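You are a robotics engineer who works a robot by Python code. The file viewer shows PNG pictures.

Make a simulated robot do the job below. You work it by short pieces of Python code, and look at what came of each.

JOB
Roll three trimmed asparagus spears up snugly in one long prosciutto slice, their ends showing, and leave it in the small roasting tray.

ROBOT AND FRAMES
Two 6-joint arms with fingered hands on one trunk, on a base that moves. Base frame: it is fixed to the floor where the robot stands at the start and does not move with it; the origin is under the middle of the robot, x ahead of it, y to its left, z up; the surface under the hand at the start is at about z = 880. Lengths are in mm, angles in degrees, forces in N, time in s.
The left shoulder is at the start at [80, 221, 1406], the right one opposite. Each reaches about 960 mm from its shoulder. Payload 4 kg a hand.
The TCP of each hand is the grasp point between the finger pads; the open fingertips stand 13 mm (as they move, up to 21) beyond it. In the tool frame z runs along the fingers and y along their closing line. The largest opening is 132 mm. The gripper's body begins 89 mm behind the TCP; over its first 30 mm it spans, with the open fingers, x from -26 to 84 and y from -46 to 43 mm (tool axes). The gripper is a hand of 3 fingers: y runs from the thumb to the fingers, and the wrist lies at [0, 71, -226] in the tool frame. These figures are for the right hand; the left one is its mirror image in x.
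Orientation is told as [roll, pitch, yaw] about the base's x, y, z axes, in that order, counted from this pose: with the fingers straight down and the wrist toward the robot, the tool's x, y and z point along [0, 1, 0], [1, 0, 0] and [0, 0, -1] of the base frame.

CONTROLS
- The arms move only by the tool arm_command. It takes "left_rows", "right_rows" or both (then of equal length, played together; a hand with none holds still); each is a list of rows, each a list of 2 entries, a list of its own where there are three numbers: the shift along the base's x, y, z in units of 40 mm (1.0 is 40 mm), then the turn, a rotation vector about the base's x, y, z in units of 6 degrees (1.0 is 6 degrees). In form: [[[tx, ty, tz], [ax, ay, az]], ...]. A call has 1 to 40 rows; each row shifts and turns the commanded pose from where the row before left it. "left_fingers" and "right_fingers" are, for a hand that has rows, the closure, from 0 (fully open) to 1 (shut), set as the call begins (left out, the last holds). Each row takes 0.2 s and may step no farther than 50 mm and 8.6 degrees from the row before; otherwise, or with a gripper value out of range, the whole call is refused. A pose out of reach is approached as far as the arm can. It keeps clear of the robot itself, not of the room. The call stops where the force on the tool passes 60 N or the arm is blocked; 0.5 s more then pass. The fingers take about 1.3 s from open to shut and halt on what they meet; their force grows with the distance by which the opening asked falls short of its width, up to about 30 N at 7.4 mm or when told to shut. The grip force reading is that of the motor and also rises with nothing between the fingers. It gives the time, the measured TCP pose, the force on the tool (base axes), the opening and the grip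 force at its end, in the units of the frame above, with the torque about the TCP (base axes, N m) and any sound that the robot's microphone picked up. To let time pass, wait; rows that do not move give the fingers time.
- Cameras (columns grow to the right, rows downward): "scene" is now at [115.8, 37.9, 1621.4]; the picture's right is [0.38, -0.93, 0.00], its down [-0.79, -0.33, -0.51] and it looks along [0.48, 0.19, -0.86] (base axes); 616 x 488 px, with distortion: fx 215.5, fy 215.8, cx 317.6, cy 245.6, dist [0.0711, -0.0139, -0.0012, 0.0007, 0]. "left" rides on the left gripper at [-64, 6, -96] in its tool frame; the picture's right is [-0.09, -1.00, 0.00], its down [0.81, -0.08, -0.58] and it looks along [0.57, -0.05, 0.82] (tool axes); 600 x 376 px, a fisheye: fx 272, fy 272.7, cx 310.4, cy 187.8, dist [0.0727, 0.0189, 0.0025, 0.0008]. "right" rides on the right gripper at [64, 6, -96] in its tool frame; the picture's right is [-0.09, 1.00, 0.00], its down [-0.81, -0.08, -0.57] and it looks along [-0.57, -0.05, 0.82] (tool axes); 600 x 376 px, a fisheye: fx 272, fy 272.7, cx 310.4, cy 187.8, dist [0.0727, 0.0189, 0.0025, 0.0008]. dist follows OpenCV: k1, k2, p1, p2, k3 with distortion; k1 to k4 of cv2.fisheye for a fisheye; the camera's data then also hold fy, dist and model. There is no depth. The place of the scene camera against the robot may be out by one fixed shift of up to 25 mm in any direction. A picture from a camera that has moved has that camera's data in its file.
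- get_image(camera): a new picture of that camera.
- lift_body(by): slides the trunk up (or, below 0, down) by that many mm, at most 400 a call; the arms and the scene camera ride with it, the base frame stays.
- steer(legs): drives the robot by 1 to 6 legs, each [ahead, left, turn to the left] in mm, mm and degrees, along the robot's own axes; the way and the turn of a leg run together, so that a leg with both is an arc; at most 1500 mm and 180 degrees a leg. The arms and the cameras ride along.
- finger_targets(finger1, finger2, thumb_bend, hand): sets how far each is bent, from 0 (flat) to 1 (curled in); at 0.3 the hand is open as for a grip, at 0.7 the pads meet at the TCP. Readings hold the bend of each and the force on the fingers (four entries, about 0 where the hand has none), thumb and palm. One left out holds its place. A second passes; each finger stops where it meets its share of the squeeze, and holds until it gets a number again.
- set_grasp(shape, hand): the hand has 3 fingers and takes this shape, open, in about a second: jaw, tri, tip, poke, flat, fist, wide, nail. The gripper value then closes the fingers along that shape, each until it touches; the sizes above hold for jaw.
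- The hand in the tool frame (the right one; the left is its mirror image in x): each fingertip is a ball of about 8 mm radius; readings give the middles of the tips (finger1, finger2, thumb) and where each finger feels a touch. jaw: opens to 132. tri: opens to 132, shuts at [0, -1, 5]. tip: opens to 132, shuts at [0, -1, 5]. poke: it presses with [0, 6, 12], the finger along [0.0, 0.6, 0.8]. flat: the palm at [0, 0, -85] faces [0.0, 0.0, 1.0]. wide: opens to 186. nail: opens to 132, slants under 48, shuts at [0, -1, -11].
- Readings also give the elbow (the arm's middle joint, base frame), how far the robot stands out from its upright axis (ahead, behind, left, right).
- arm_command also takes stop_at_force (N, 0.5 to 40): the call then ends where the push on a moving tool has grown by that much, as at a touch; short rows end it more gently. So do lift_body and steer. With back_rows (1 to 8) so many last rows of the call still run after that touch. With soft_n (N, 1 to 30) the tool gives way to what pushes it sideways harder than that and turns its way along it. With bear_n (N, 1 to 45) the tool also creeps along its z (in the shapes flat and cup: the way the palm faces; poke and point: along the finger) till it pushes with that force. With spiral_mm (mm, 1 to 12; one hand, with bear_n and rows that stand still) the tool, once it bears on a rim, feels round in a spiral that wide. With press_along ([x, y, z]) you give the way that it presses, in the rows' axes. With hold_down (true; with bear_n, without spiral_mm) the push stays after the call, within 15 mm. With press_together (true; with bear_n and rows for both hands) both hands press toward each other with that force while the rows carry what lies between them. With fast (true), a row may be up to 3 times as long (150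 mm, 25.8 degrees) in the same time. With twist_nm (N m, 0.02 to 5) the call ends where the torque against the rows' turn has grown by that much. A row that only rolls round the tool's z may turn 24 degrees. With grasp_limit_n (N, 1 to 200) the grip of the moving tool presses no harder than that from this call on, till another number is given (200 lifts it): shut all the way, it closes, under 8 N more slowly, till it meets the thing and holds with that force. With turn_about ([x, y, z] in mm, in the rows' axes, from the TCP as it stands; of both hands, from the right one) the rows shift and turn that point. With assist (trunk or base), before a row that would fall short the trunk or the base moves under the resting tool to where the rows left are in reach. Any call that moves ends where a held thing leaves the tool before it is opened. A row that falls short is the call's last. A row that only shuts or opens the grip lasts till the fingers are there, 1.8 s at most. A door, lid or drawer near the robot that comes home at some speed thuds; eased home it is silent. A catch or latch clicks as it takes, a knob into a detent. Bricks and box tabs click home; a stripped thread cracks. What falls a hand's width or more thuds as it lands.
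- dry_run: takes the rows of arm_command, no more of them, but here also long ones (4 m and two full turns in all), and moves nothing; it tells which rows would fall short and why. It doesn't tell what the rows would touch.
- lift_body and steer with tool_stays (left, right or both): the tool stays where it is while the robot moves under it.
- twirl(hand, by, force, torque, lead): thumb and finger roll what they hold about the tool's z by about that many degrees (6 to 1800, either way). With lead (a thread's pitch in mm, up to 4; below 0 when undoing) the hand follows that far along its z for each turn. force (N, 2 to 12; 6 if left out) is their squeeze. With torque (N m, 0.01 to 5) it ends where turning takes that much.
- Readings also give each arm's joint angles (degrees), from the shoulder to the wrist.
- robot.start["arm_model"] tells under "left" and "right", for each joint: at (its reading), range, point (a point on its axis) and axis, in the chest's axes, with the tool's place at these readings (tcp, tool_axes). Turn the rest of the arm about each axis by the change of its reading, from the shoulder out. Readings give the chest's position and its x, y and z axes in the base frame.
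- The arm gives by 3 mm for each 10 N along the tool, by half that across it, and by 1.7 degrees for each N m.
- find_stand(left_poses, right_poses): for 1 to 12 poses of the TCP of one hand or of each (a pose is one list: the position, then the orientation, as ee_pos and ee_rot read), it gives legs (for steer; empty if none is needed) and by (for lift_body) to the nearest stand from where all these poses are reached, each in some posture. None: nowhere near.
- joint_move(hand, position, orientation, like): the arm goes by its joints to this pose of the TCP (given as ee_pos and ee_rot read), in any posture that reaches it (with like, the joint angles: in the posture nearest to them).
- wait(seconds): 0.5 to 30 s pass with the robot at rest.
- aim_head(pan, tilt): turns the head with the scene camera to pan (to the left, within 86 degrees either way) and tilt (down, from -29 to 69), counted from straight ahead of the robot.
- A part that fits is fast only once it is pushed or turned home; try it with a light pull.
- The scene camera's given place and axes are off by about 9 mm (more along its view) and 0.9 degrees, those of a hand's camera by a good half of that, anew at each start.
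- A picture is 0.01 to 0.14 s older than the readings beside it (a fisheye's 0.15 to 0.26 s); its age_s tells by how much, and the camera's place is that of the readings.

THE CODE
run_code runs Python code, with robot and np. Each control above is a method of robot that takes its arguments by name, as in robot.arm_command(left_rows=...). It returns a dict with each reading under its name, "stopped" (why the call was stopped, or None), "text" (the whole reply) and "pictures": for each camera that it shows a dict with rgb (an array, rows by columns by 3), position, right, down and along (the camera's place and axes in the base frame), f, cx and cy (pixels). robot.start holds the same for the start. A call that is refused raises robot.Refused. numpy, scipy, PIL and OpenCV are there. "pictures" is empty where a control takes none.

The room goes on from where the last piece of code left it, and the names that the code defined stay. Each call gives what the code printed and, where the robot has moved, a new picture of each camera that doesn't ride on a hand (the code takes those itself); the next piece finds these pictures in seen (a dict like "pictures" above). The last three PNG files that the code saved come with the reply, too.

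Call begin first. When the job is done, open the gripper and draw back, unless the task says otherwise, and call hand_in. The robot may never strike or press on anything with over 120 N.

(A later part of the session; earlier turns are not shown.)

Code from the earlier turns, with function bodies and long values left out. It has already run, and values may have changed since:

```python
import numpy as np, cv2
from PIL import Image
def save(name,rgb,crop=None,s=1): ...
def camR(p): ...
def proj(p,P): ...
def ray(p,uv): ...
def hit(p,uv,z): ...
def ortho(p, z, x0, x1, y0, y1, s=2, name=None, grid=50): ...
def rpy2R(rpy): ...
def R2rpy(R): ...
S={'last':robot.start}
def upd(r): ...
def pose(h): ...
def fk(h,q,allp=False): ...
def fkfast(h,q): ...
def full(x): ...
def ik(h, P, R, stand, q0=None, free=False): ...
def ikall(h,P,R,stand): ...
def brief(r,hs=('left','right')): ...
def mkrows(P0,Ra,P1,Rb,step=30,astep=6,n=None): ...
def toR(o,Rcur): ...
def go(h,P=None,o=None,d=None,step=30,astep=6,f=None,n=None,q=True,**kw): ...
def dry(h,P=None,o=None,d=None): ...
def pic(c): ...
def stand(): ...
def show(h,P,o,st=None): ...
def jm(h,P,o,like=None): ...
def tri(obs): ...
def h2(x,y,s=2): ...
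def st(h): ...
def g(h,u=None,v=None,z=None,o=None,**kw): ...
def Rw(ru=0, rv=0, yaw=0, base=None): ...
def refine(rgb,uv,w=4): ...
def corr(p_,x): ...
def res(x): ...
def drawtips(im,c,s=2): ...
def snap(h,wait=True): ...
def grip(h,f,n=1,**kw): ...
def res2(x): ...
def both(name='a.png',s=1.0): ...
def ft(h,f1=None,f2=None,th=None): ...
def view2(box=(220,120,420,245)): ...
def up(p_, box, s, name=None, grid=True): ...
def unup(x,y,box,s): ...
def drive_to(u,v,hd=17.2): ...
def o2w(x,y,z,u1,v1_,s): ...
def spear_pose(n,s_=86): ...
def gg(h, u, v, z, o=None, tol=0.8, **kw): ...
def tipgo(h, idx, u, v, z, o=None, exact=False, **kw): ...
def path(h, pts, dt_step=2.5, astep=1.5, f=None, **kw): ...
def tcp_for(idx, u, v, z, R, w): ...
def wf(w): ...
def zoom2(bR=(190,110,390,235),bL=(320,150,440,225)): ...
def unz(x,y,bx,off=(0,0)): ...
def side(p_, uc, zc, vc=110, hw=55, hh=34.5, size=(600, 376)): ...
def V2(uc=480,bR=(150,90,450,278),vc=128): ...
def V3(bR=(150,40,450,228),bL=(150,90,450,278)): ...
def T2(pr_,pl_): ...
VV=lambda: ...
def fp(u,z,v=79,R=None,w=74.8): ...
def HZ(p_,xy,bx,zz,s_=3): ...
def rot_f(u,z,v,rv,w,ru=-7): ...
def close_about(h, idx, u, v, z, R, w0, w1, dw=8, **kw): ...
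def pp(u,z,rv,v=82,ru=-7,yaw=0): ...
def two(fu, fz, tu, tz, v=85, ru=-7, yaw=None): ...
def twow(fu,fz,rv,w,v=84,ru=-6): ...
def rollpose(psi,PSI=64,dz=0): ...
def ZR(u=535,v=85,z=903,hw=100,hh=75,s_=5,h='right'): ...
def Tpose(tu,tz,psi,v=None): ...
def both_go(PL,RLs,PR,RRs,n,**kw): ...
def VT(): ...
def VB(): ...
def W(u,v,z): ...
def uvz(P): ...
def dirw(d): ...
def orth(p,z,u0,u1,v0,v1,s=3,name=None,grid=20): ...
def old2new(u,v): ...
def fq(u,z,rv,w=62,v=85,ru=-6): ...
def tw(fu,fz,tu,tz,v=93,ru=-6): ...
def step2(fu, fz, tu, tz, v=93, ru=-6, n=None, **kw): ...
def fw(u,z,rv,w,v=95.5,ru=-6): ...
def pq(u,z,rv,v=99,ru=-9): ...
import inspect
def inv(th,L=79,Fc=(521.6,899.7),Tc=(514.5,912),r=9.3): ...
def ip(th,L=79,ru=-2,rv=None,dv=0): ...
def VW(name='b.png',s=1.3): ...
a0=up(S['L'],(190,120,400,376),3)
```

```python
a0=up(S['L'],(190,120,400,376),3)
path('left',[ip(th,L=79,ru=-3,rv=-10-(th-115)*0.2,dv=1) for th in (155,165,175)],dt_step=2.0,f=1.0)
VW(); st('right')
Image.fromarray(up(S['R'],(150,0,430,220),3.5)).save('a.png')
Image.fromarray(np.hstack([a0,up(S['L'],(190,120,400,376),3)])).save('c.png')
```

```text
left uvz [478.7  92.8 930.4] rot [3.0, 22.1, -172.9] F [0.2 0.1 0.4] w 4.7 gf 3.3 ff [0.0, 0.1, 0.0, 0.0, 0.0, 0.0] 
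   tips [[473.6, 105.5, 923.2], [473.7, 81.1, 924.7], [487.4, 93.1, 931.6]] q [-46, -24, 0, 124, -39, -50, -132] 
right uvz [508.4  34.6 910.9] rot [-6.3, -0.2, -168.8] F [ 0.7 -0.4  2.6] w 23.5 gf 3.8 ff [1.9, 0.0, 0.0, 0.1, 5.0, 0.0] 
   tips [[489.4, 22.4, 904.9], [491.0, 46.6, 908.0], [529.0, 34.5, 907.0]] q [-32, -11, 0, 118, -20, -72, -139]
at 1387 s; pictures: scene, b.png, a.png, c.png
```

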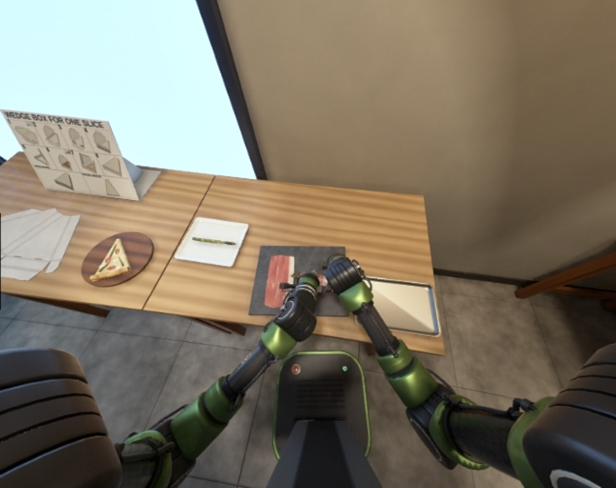

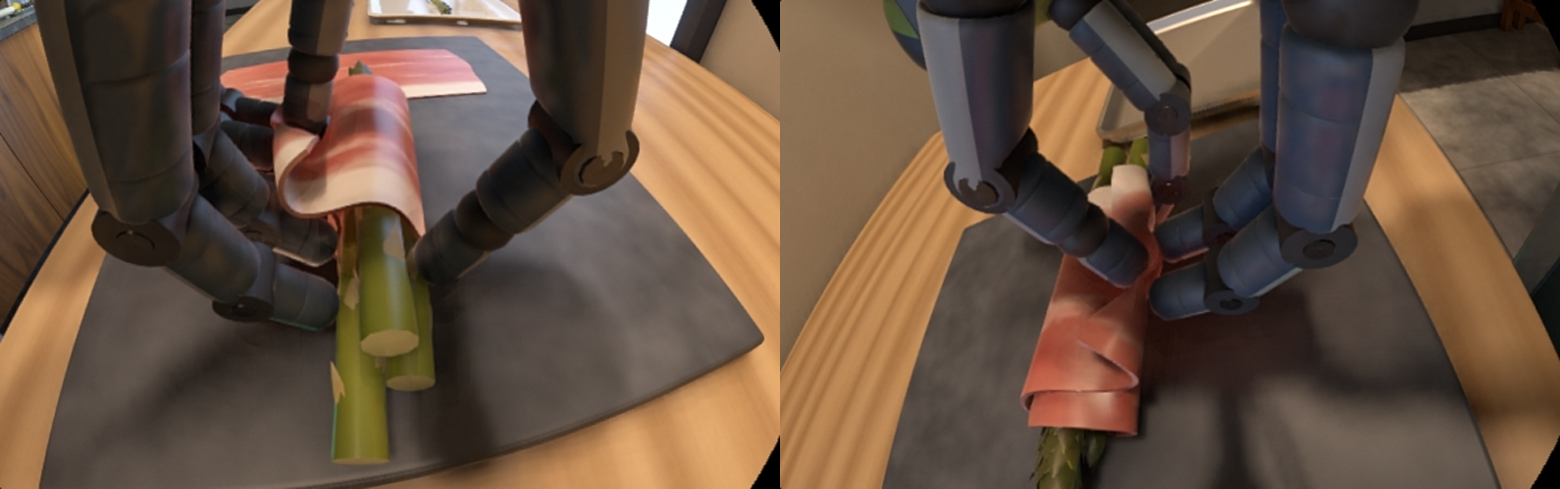

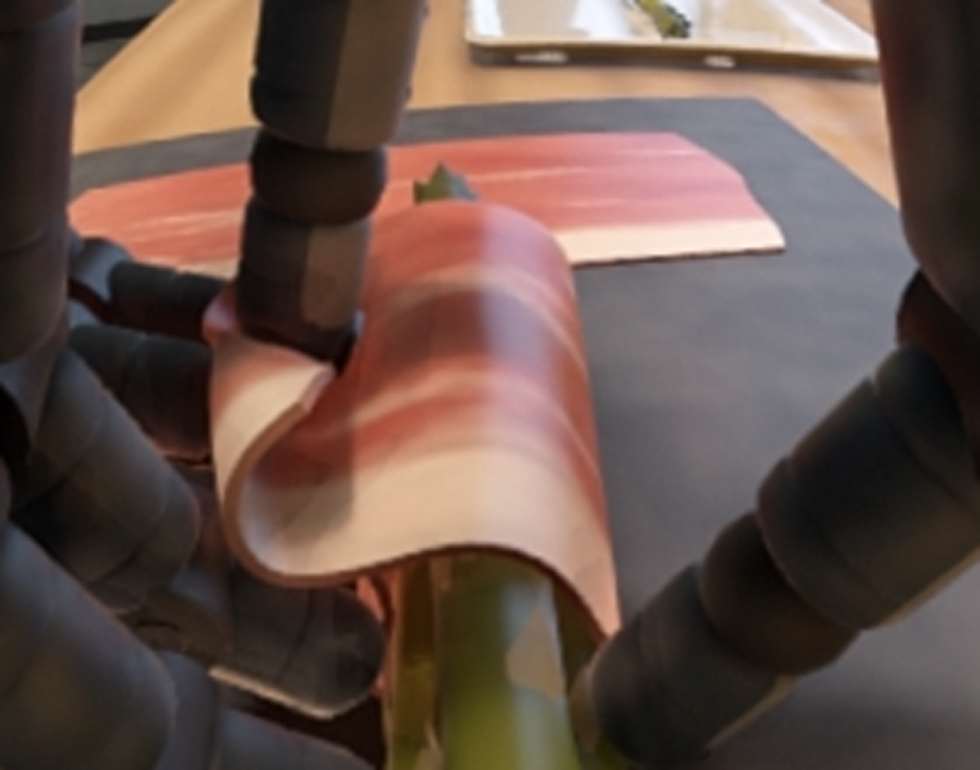

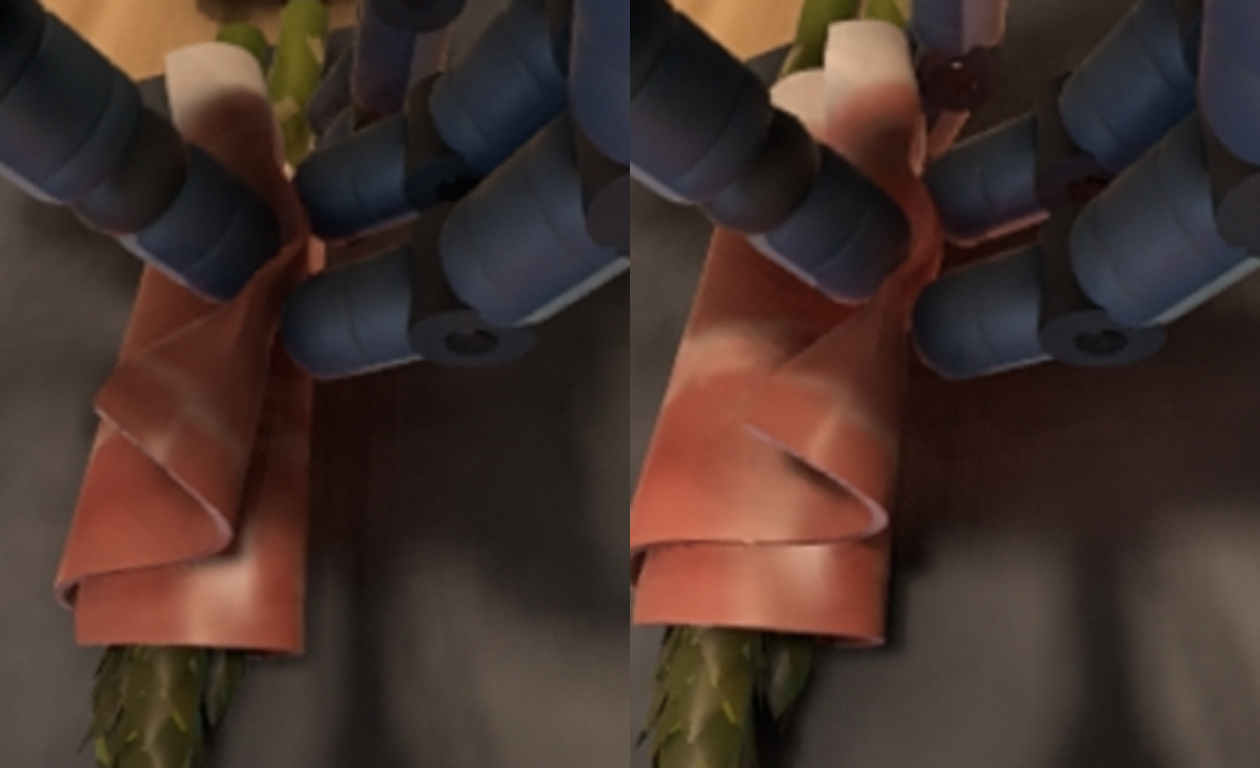

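```python
RR=pose('right')[1]
grip('right',wf(32),n=4); st('right')
grip('right',wf(42),n=4); st('right')
path('right',[(508,20,911,RR),(507,2,913,RR)],dt_step=2.5,f=wf(42))
VW()
Image.fromarray(up(S['R'],(150,0,430,220),3.5)).save('a.png')
```

```text
right uvz [508.8  34.5 910.5] rot [-6.3, -0.3, -168.8] F [-0.2 -0.4 -0.6] w 33.3 gf 0.1 ff [0.1, 0.0, 0.0, 0.0, 0.1, 0.1] 
   tips [[484.9, 22.5, 904.4], [484.3, 46.1, 907.0], [534.1, 35.2, 906.1]] q [-32, -11, 0, 118, -20, -72, -139] 
right uvz [508.7  36.4 910.9] rot [-6.3, -0.3, -168.8] F [-0.2  0.2  0.3] w 42.4 gf 0.0 ff [0.0, 0.0, 0.1, 0.1, 0.1, 0.0] 
   tips [[479.8, 25.3, 904.9], [479.4, 48.3, 906.9], [539.1, 36.8, 906.7]] q [-32, -11, 0, 118, -20, -73, -139] 
right uvz [506.3   2.2 911.9] rot [-6.3, -0.3, -168.8] F [-0.  -0.1 -0.2] w 42.4 gf 0.1 ff [0.1, 0.0, 0.0, 0.0, 0.0, 0.1] 
   tips [[477.4, -8.8, 905.9], [476.9, 14.2, 907.9], [536.6, 2.6, 907.7]] q [-27, -14, 0, 121, -17, -71, -144]
at 1397 s; pictures: scene, b.png, a.png
```

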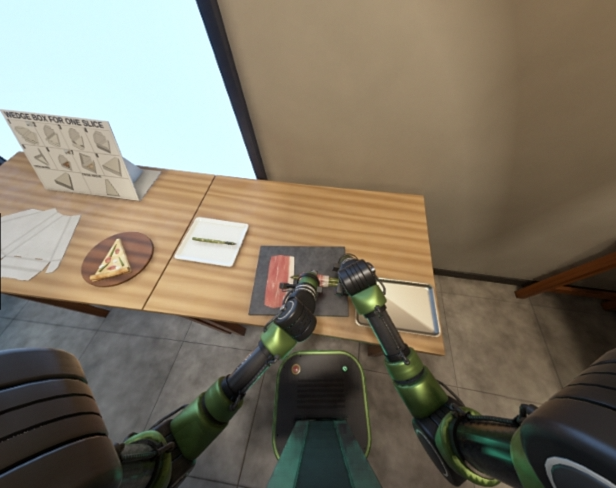

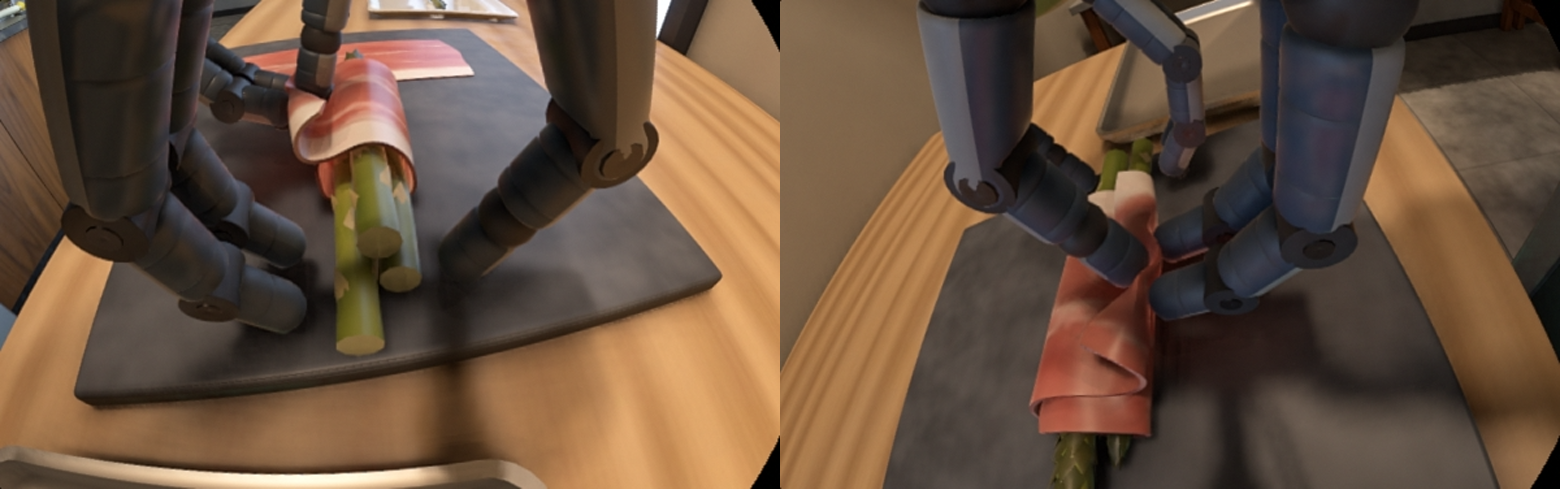

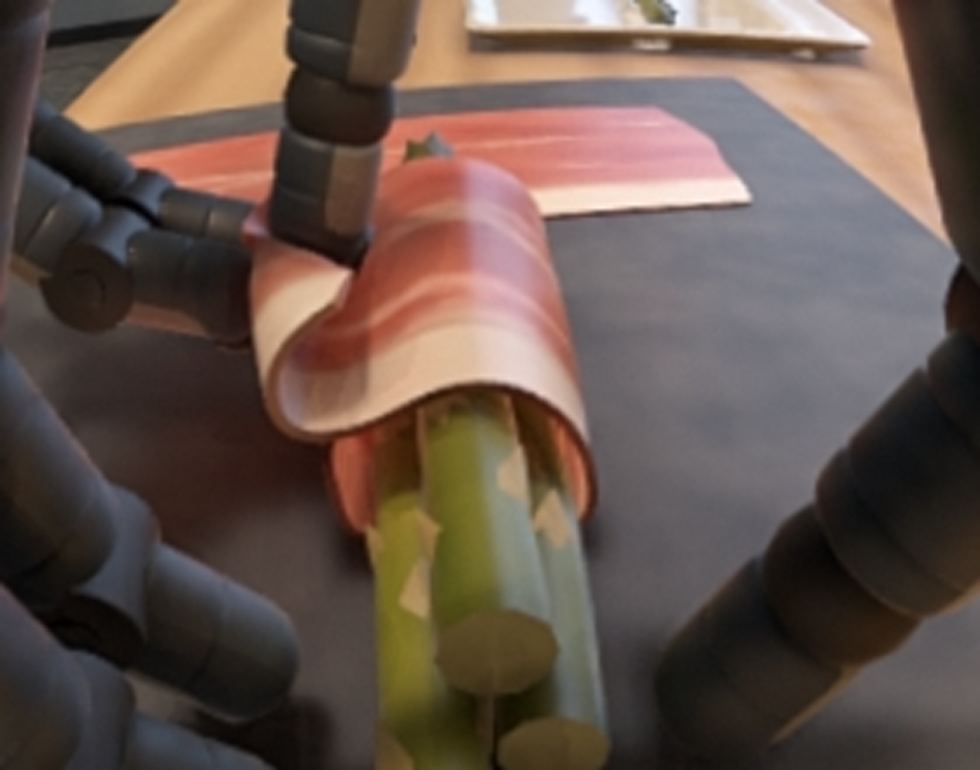

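```python
path('right',[(506,-5,935,RR)],dt_step=5,f=wf(70))
RO=Rw(45,0,-3)
dry('right',W(506,-12,938),RO)
dry('right',W(506,-12,938),Rw(35,0,-3))
```

```text
right uvz [507.3  -6.2 936.4] rot [-6.3, -0.3, -168.8] F [ 0.2  0.3 -0.6] w 69.0 gf 0.1 ff [0.0, 0.0, 0.0, 0.0, 0.0, 0.0] 
   tips [[464.7, -18.1, 930.0], [463.9, 5.8, 932.9], [550.7, -5.3, 932.4]] q [-26, -14, 0, 125, -16, -74, -146] 
every row is in reach
right fingertips at the last pose, as now bent (base frame): [[431.0, 135.0, 924.0], [429.0, 152.0, 941.0], [515.0, 154.0, 933.0]]
every row is in reach
right fingertips at the last pose, as now bent (base frame): [[431.0, 133.0, 925.0], [429.0, 153.0, 939.0], [516.0, 154.0, 933.0]]
at 1398 s; pictures: scene
```

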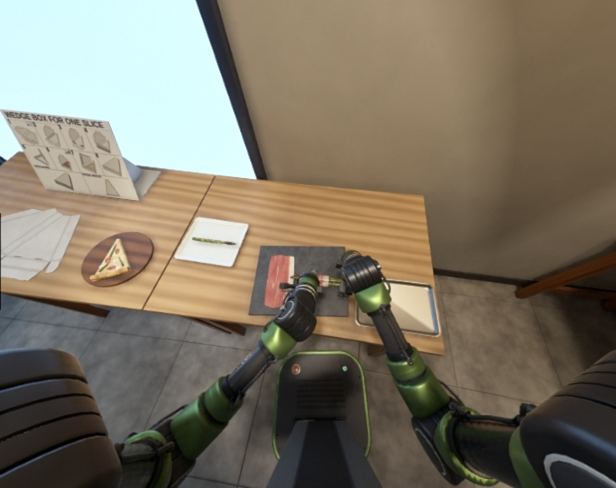

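```python
path('right',[(506,-8,934,Rw(42,0,-3))],dt_step=4,astep=3,f=wf(90))
a=snap('right'); S['R']=a
Image.fromarray(up(a,(0,0,600,376),2)).save('b.png')
print(uvz(a['position']))
Image.fromarray(up(a,(200,100,380,260),6)).save('a.png')
```

```text
right uvz [504.5  -7.5 932.6] rot [-41.8, 0.0, -173.1] F [0.3 0.1 0.6] w 88.5 gf 0.0 ff [0.1, 0.0, 0.1, 0.0, 0.1, 0.0] 
   tips [[451.6, -10.2, 920.4], [453.4, 8.3, 937.3], [559.2, -8.3, 930.3]] q [0, -24, 0, 123, 30, -51, -162] 
[ 494.95548305 -109.82856325  959.96126516]
at 1402 s; pictures: scene, b.png, a.png
```

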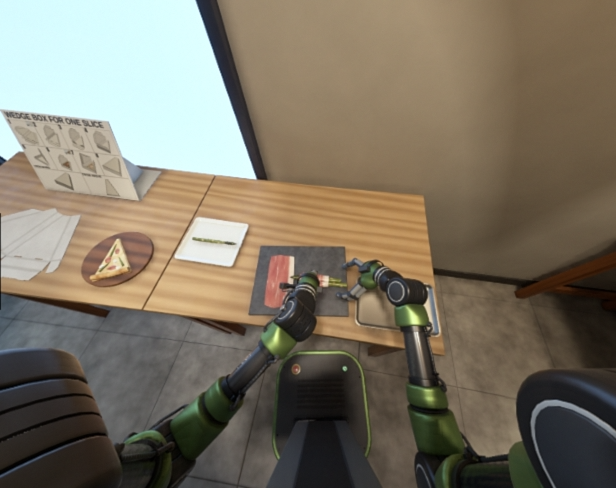

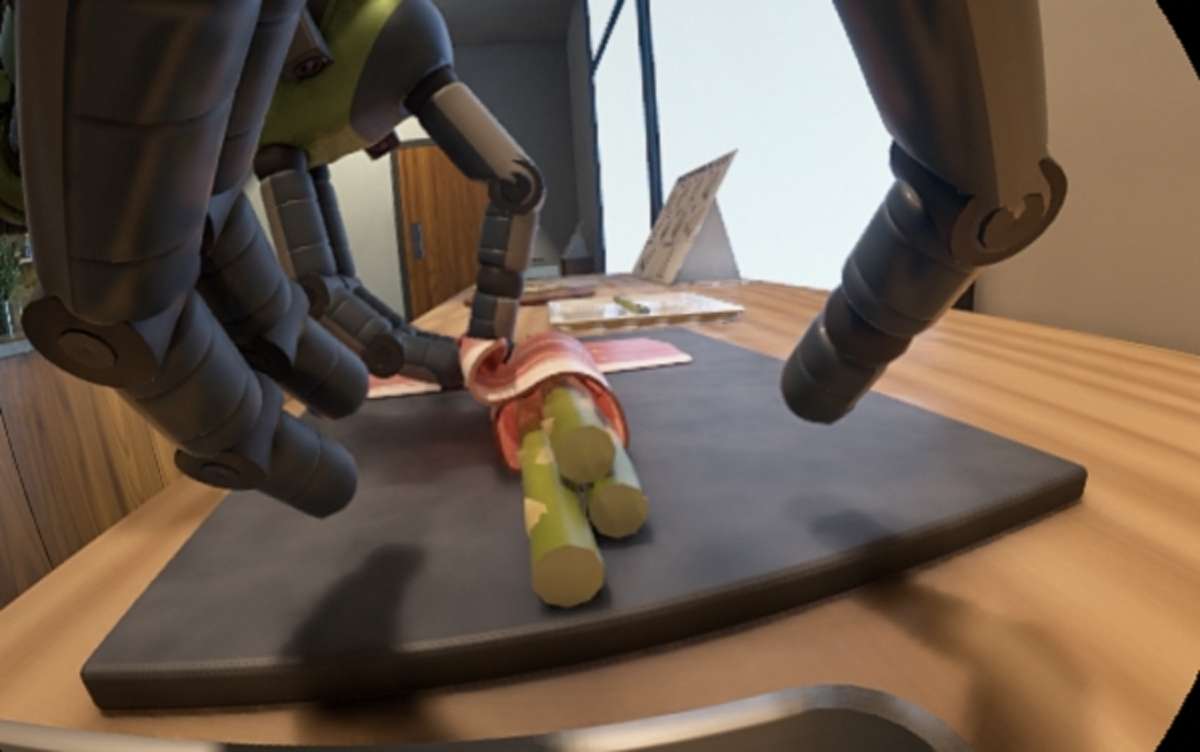

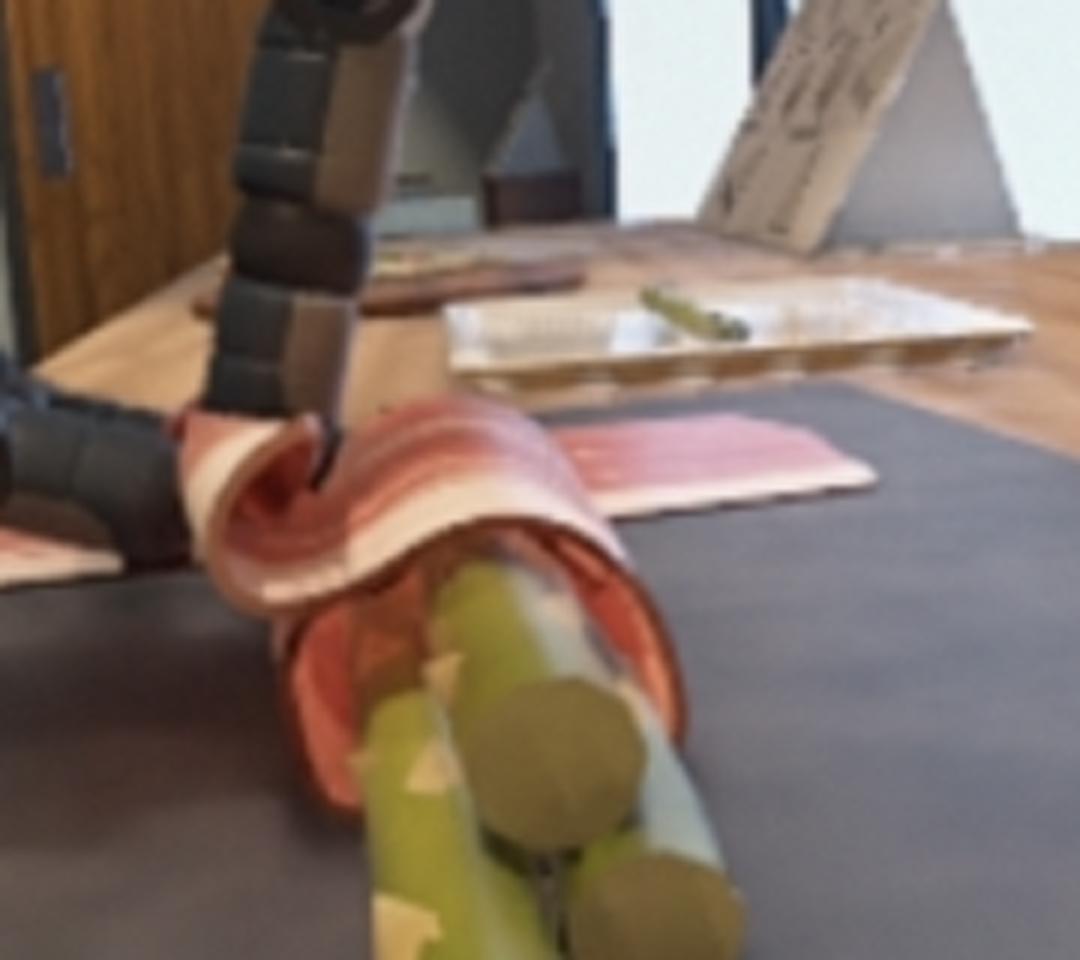

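```python
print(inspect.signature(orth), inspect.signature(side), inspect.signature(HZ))
b=snap('left'); S['L']=b
o=orth(b,903,470,560,40,200,6)
print(type(o), getattr(o,'shape',None))
Image.fromarray(o).save('a.png')
print(uvz(b['position']))
```

```text
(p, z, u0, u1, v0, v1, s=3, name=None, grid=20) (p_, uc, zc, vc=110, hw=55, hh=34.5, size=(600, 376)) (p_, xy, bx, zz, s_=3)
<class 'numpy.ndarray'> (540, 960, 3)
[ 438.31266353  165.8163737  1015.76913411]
at 1403 s; pictures: scene, a.png
```

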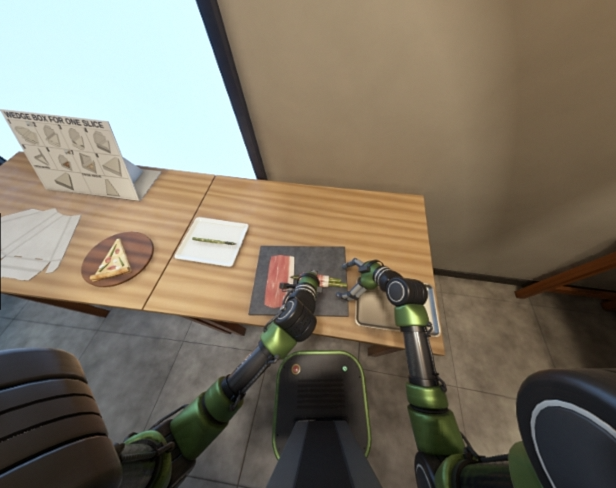

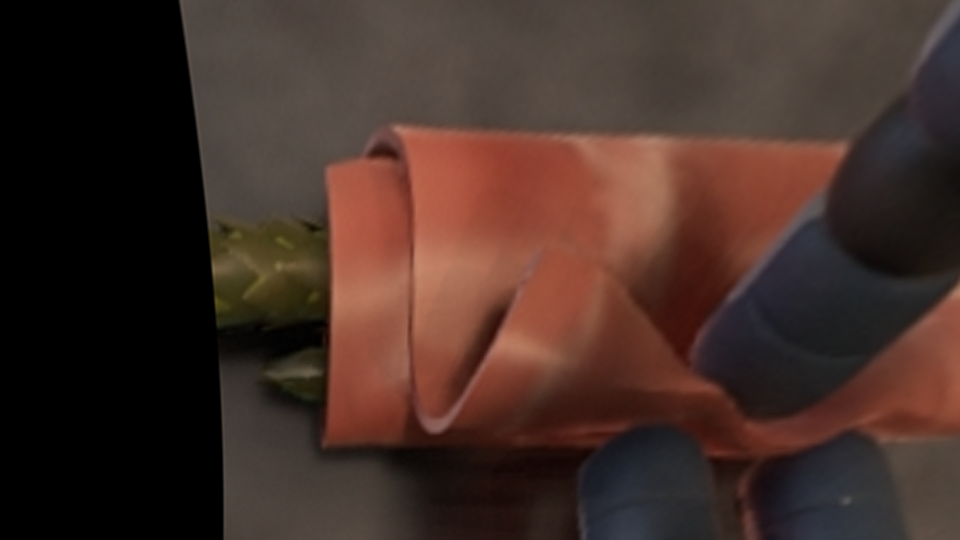

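```python
a=S['R']; bx=(0,0,600,376)
for nm,xy,z in [('R',(567,574),899),('F',(620,510),899),('T',(585,452),912)]:
    print(nm,np.round(HZ(a,xy,bx,z,2),1))
# second view for triangulation
path('right',[(506,-20,940,Rw(15,0,-3))],dt_step=4,astep=3,f=wf(70))
a2=snap('right'); S['R2']=a2
Image.fromarray(up(a2,(150,0,450,280),3.5)).save('a.png')
Image.fromarray(orth(a2,899,470,560,-50,110,6)).save('b.png')
```

```text
R [500.9 -19.  899. ]
F [516.4   4.6 899. ]
T [509.9  11.7 912. ]
right uvz [507.  -21.  940.1] rot [-15.3, 0.2, -172.4] F [-0.7  0.2 -0.1] w 68.8 gf 0.1 ff [0.1, 0.1, 0.0, 0.1, 0.0, 0.0] 
   tips [[463.4, -29.3, 931.3], [464.9, -6.1, 938.0], [550.9, -22.1, 936.6]] q [-18, -18, 0, 128, -8, -68, -147]
at 1407 s; pictures: scene, a.png, b.png
```

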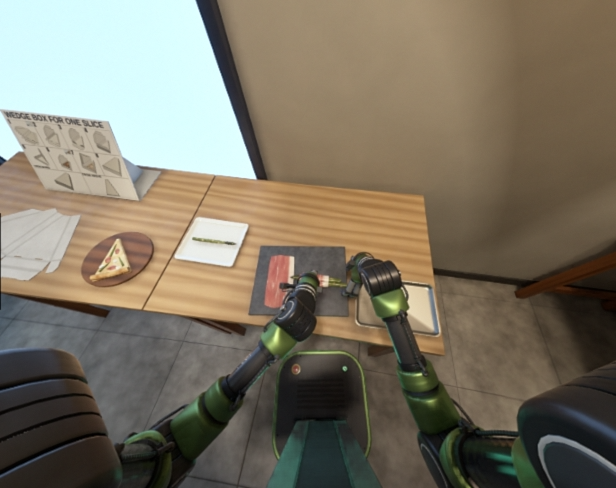

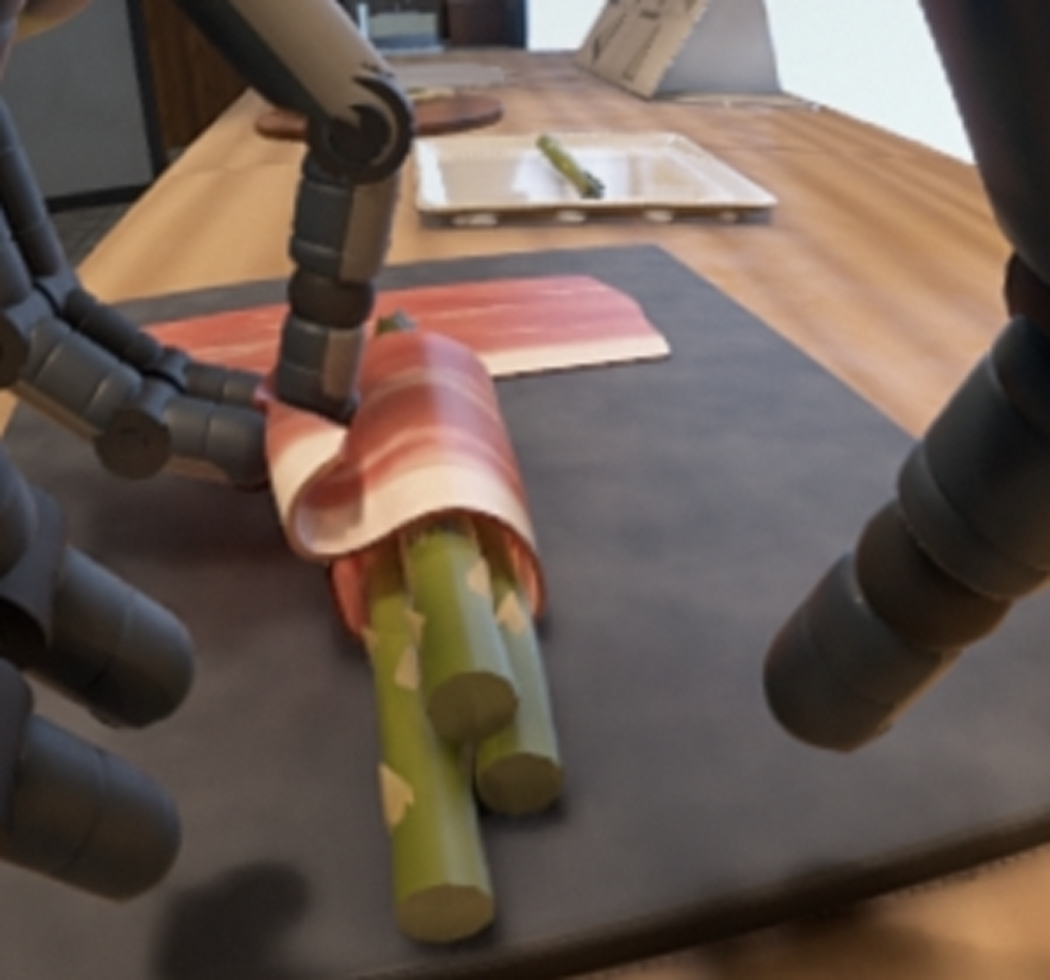

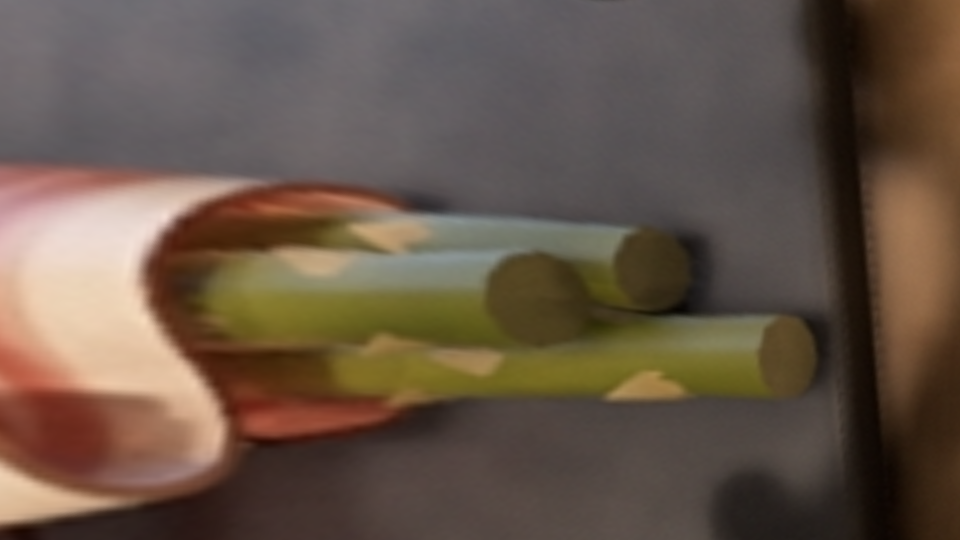

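```python
RP=Rw(8,8,-3); w=50
t0=tcp_for(2,500,-38,925,RP,w); t1=tcp_for(2,500,-38,905,RP,w); t2=tcp_for(2,501,-9,904.5,RP,w)
print(np.round([t0,t1,t2],1))
dry('right',W(*t2),RP)
path('right',[(t0[0],t0[1],t0[2]+8,RP)],dt_step=4,astep=2,f=wf(w))
path('right',[(*t1,RP)],dt_step=2.5,f=wf(w),stop_at_force=3)
a=snap('right'); Image.fromarray(up(a,(150,0,550,300),2.6)).save('a.png')
```

```text
[[467.7 -36.8 933.3]
 [467.7 -36.8 913.3]
 [468.7  -7.8 912.8]]
every row is in reach
right fingertips at the last pose, as now bent (base frame): [[394.0, 127.0, 913.0], [391.0, 150.0, 916.0], [478.0, 150.0, 903.0]]
right uvz [466.7 -36.4 940.5] rot [-7.9, -8.4, -172.3] F [0.4 0.5 0.1] w 50.2 gf 0.0 ff [0.1, 0.0, 0.1, 0.1, 0.0, 0.0] 
   tips [[432.7, -46.0, 939.0], [434.3, -23.1, 941.5], [500.6, -38.5, 931.0]] q [-20, -17, 0, 130, -10, -82, -148] 
right uvz [470.3 -37.  913. ] rot [-7.9, -7.8, -172.8] F [ 0.8  0.7 -0.1] w 50.2 gf 0.1 ff [0.1, 0.0, 0.0, 0.0, 0.0, 0.0] 
   tips [[436.3, -46.3, 911.1], [438.0, -23.4, 913.7], [504.3, -39.3, 903.9]] q [-20, -19, 0, 126, -11, -76, -146]
at 1413 s; pictures: scene, a.png
```

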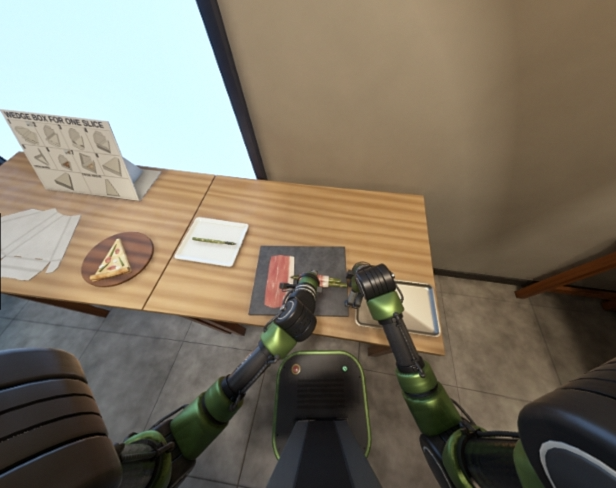

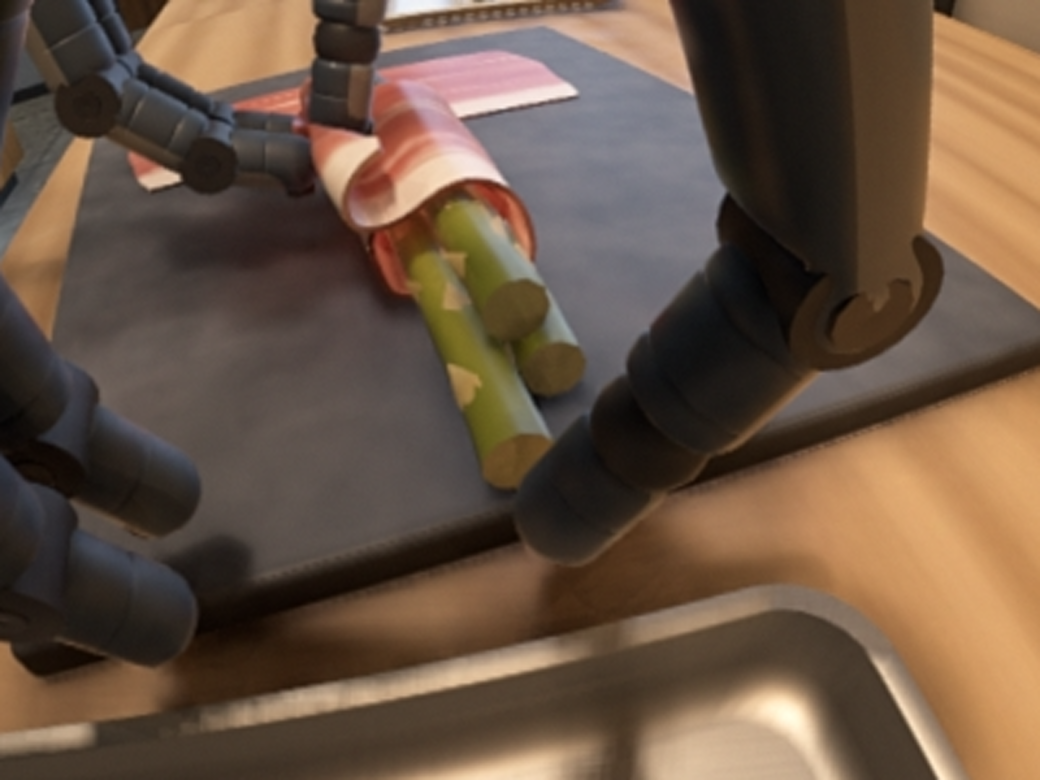

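```python
g('right',466.8,-33,913.6,RP,n=4,f=wf(w))
c=uvz(pose('right')[0]); th=uvz(np.array(S['last']['right_fingertips'][2])); print(th)
t=c+np.array([500.5,-21,904.3])-th
path('right',[(*t,RP)],dt_step=1.5,f=wf(w),stop_at_force=3)
a=snap('right'); b=snap('left',False)
Image.fromarray(np.hstack([up(a,(200,0,500,250),2.6),up(b,(150,126,450,376),2.6)])).save('a.png')
```

```text
right uvz [466.1 -33.2 913.4] rot [-8.0, -7.8, -172.2] F [-0.4 -0.3  0. ] w 50.2 gf 0.0 ff [0.0, 0.0, 0.1, 0.0, 0.0, 0.0] 
   tips [[432.2, -42.9, 911.5], [433.7, -20.0, 914.1], [500.2, -35.2, 904.3]] q [-21, -19, 0, 126, -11, -76, -146] 
[   8.85764871 -103.5930631     4.3       ]
right uvz [ 658.9  -11.9 1205.8] rot [-9.5, -3.5, -171.6] F [0.1 0.1 0. ] w 50.2 gf 0.0 ff [0.0, 0.0, 0.1, 0.0, 0.0, 0.0] 
   tips [[625.3, -21.7, 1201.1], [626.5, 1.1, 1204.3], [693.6, -13.5, 1199.3]] q [-12, 32, 0, 121, -6, -115, -160]
at 1472 s; pictures: scene, a.png
```

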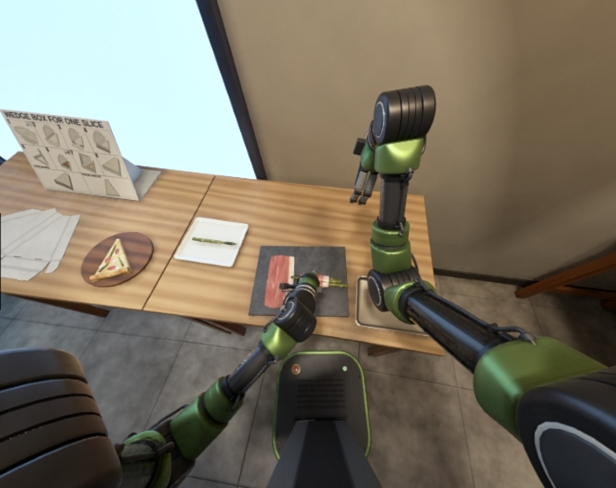

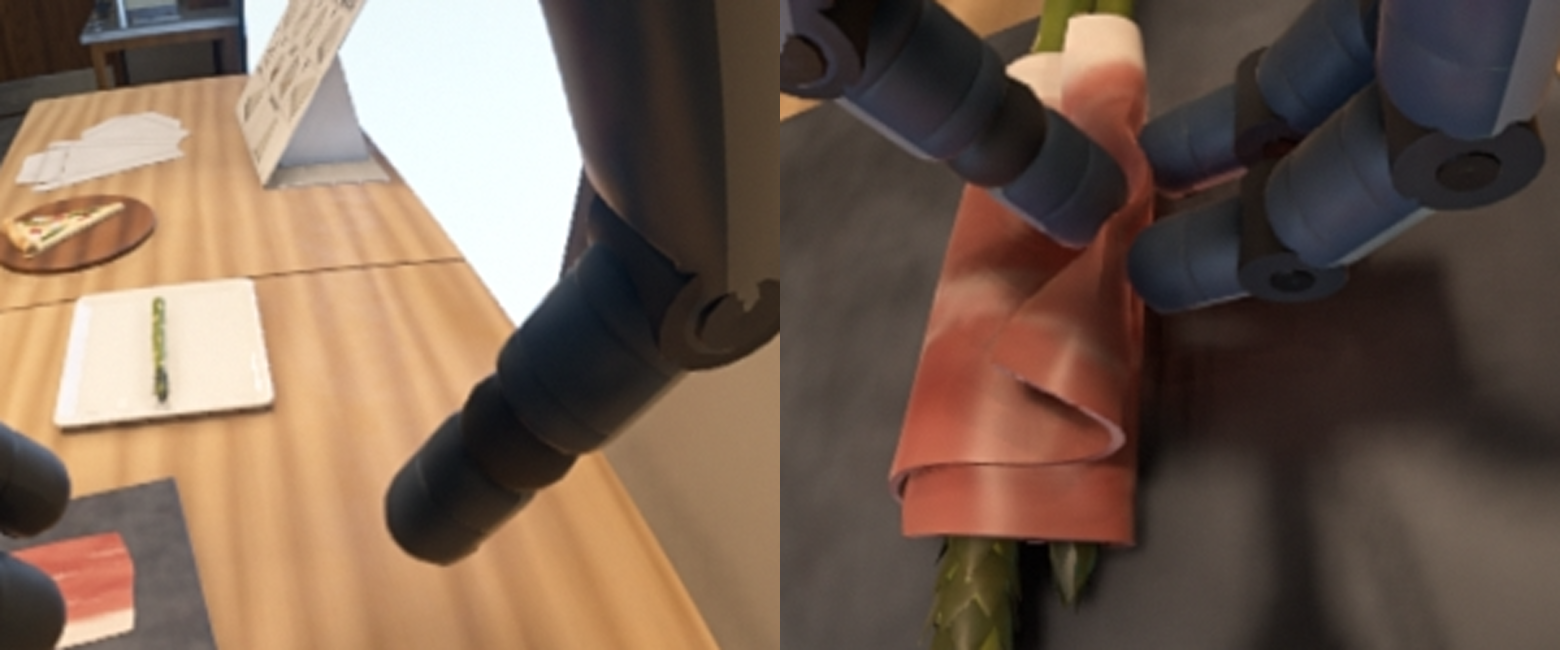

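```python
print(S['last']['text'][:300])
def tipsw(h):
    P,R=pose(h); return np.array([uvz(P+R@np.array(t)) for t in S['last'][h+'_fingertips']])
print(tipsw('right'))
_path0=path
def path(h,pts,dt_step=2.5,astep=1.5,f=None,maxd=70,**kw):
    c=uvz(pose(h)[0])
    for p in pts:
        d=np.linalg.norm(np.array(p[:3])-c); assert d<=maxd,('segment too long',d); c=np.array(p[:3])
    return _path0(h,pts,dt_step,astep,f,**kw)
dry('right',W(467,-38,960),RP)
path('right',[(467,-38,990,RP)],dt_step=15,astep=3,f=wf(w),maxd=320)
path('right',[(467,-38,935,RP)],dt_step=6,astep=3,f=wf(w))
path('right',[(466.5,-36,914,RP)],dt_step=2.5,f=wf(w),stop_at_force=3)
a=snap('right'); Image.fromarray(up(a,(150,0,550,300),2.6)).save('a.png')
```

```text
clock: 1471.9
left_ee_pos: [427.2, 244.0, 930.6]
left_ee_rot: [3.0, 22.1, -172.9]
left_ft_force: [0.7, -0.1, -0.2]
left_mean force: [0.05, 0.15, 0.09]
left_torque: [-0.02, 0.04, 0.05]
left_width: 4.7
left_finger_force: 3.8
left_shape: jaw
left_bend: [0.7, 0.7, 0.69]
left_finger forces: [0.0, 0.0, 0.
[[ 625.33548895  -21.64680999 1201.10627914]
 [ 626.47021983    1.20918545 1204.31499513]
 [ 693.59869963  -13.37605469 1199.26544364]]
every row is in reach
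right fingertips at the last pose, as now bent (base frame): [[407.0, 97.0, 961.0], [405.0, 121.0, 964.0], [473.0, 117.0, 954.0]]
right uvz [465.8 -37.1 992.7] rot [-8.2, -7.9, -172.8] F [-0.3 -0.3 -0.1] w 50.2 gf 0.0 ff [0.0, 0.0, 0.1, 0.1, 0.0, 0.1] 
   tips [[431.8, -46.3, 990.8], [433.6, -23.4, 993.5], [499.8, -39.4, 983.5]] q [-20, -15, 0, 137, -10, -91, -149] 
right uvz [466.6 -38.9 935.7] rot [-7.8, -8.0, -172.4] F [ 0.3 -0.3 -0.2] w 50.2 gf 0.0 ff [0.0, 0.1, 0.1, 0.0, 0.0, 0.1] 
   tips [[432.6, -48.5, 934.0], [434.2, -25.5, 936.5], [500.6, -41.1, 926.5]] q [-20, -18, 0, 130, -10, -80, -148] 
right uvz [467.3 -36.2 912.5] rot [-7.8, -8.0, -172.4] F [ 0.6  0.1 -0.3] w 50.2 gf 0.0 ff [0.1, 0.0, 0.0, 0.0, 0.0, 0.0] 
   tips [[433.3, -45.7, 910.8], [434.9, -22.8, 913.3], [501.3, -38.3, 903.3]] q [-21, -19, 0, 126, -11, -76, -147]
at 1481 s; pictures: scene, a.png
```

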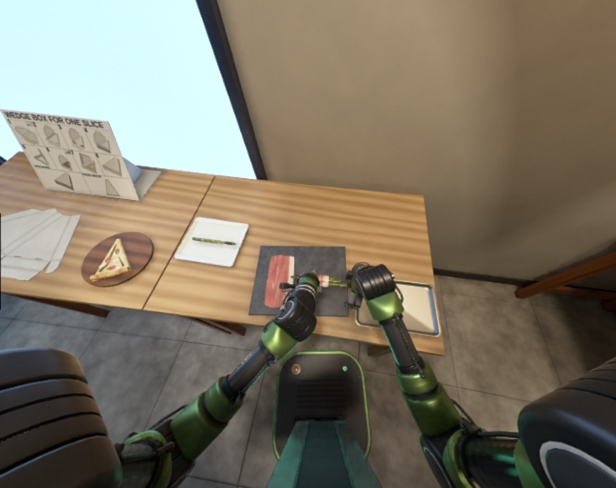

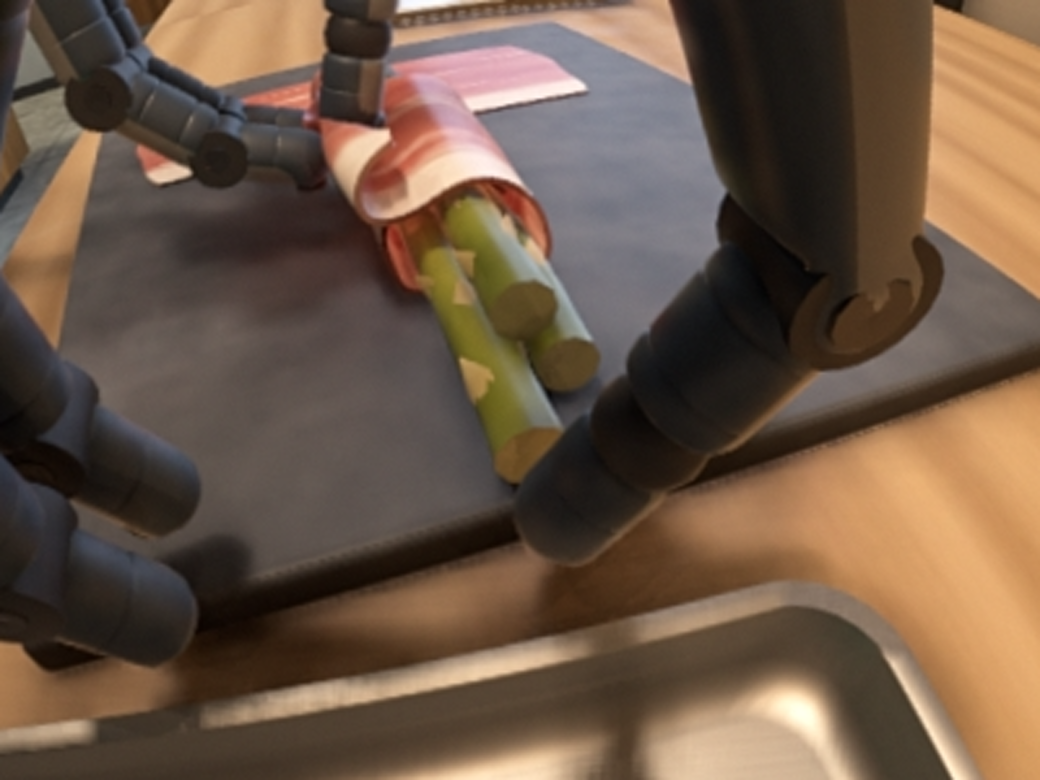

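```python
def V2(name='a.png',bR=(200,0,500,250),bL=(150,126,450,376),s=2.6):
    a=snap('right'); b=snap('left',False); S['R'],S['L']=a,b
    im=np.hstack([up(a,bR,s),up(b,bL,s)])
    if name: Image.fromarray(im).save(name)
    return im
path('right',[(466.8,-17,913.6,RP)],dt_step=1.5,f=wf(w),stop_at_force=3)
V2();
```

```text
right uvz [466.3 -17.  914.4] rot [-8.3, -8.1, -172.3] F [-0.2 -0.7  0.1] w 50.2 gf 0.1 ff [0.1, 0.0, 0.0, 0.0, 0.3, 0.0] 
   tips [[432.3, -26.5, 912.6], [433.9, -3.6, 915.3], [499.6, -18.0, 906.0]] q [-24, -18, 0, 126, -12, -77, -144]
at 1486 s; pictures: scene, a.png
```

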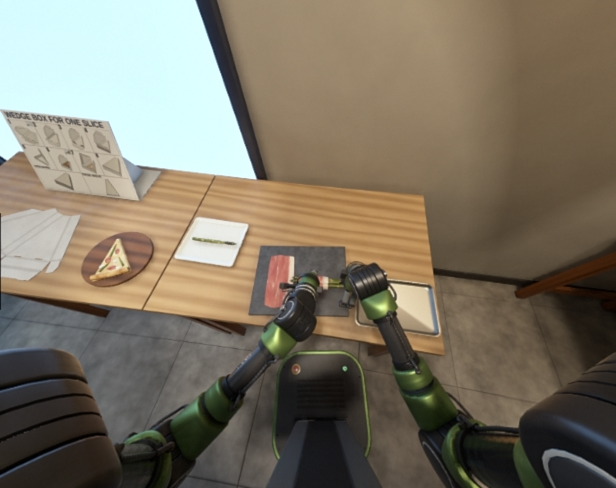

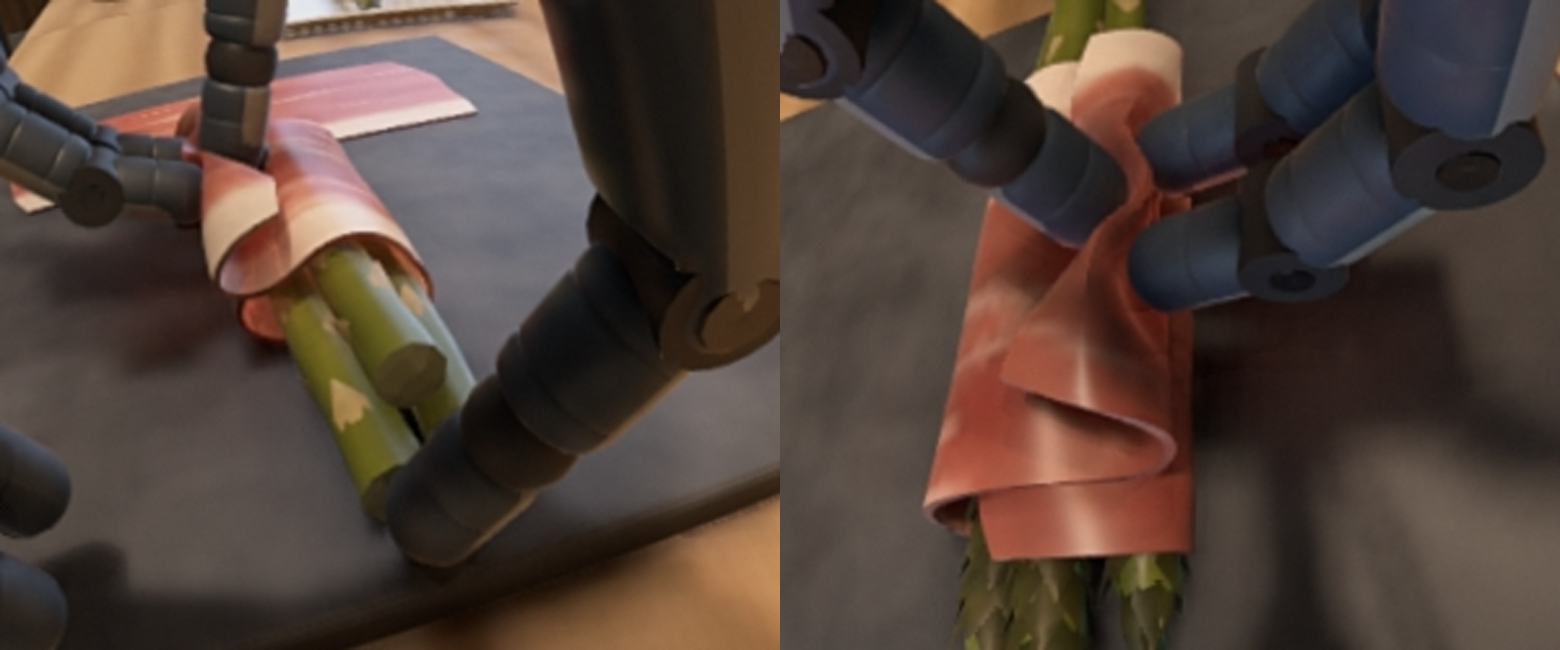

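```python
o1=orth(S['R'],899,460,550,-30,130,6); o2=orth(S['L'],901,460,550,40,200,6)
Image.fromarray(np.vstack([o1,o2])).save('a.png')
st('left')
```

```text
left uvz [478.4  92.8 930.7] rot [3.0, 22.1, -172.9] F [-0.4  1.3 -0.5] w 4.7 gf 3.6 ff [0.1, 0.1, 0.1, 0.0, 0.1, 0.0] 
   tips [[473.3, 105.5, 923.5], [473.4, 81.2, 925.0], [487.1, 93.2, 931.9]] q [-46, -24, 0, 124, -39, -50, -132]
at 1486 s; pictures: a.png
```

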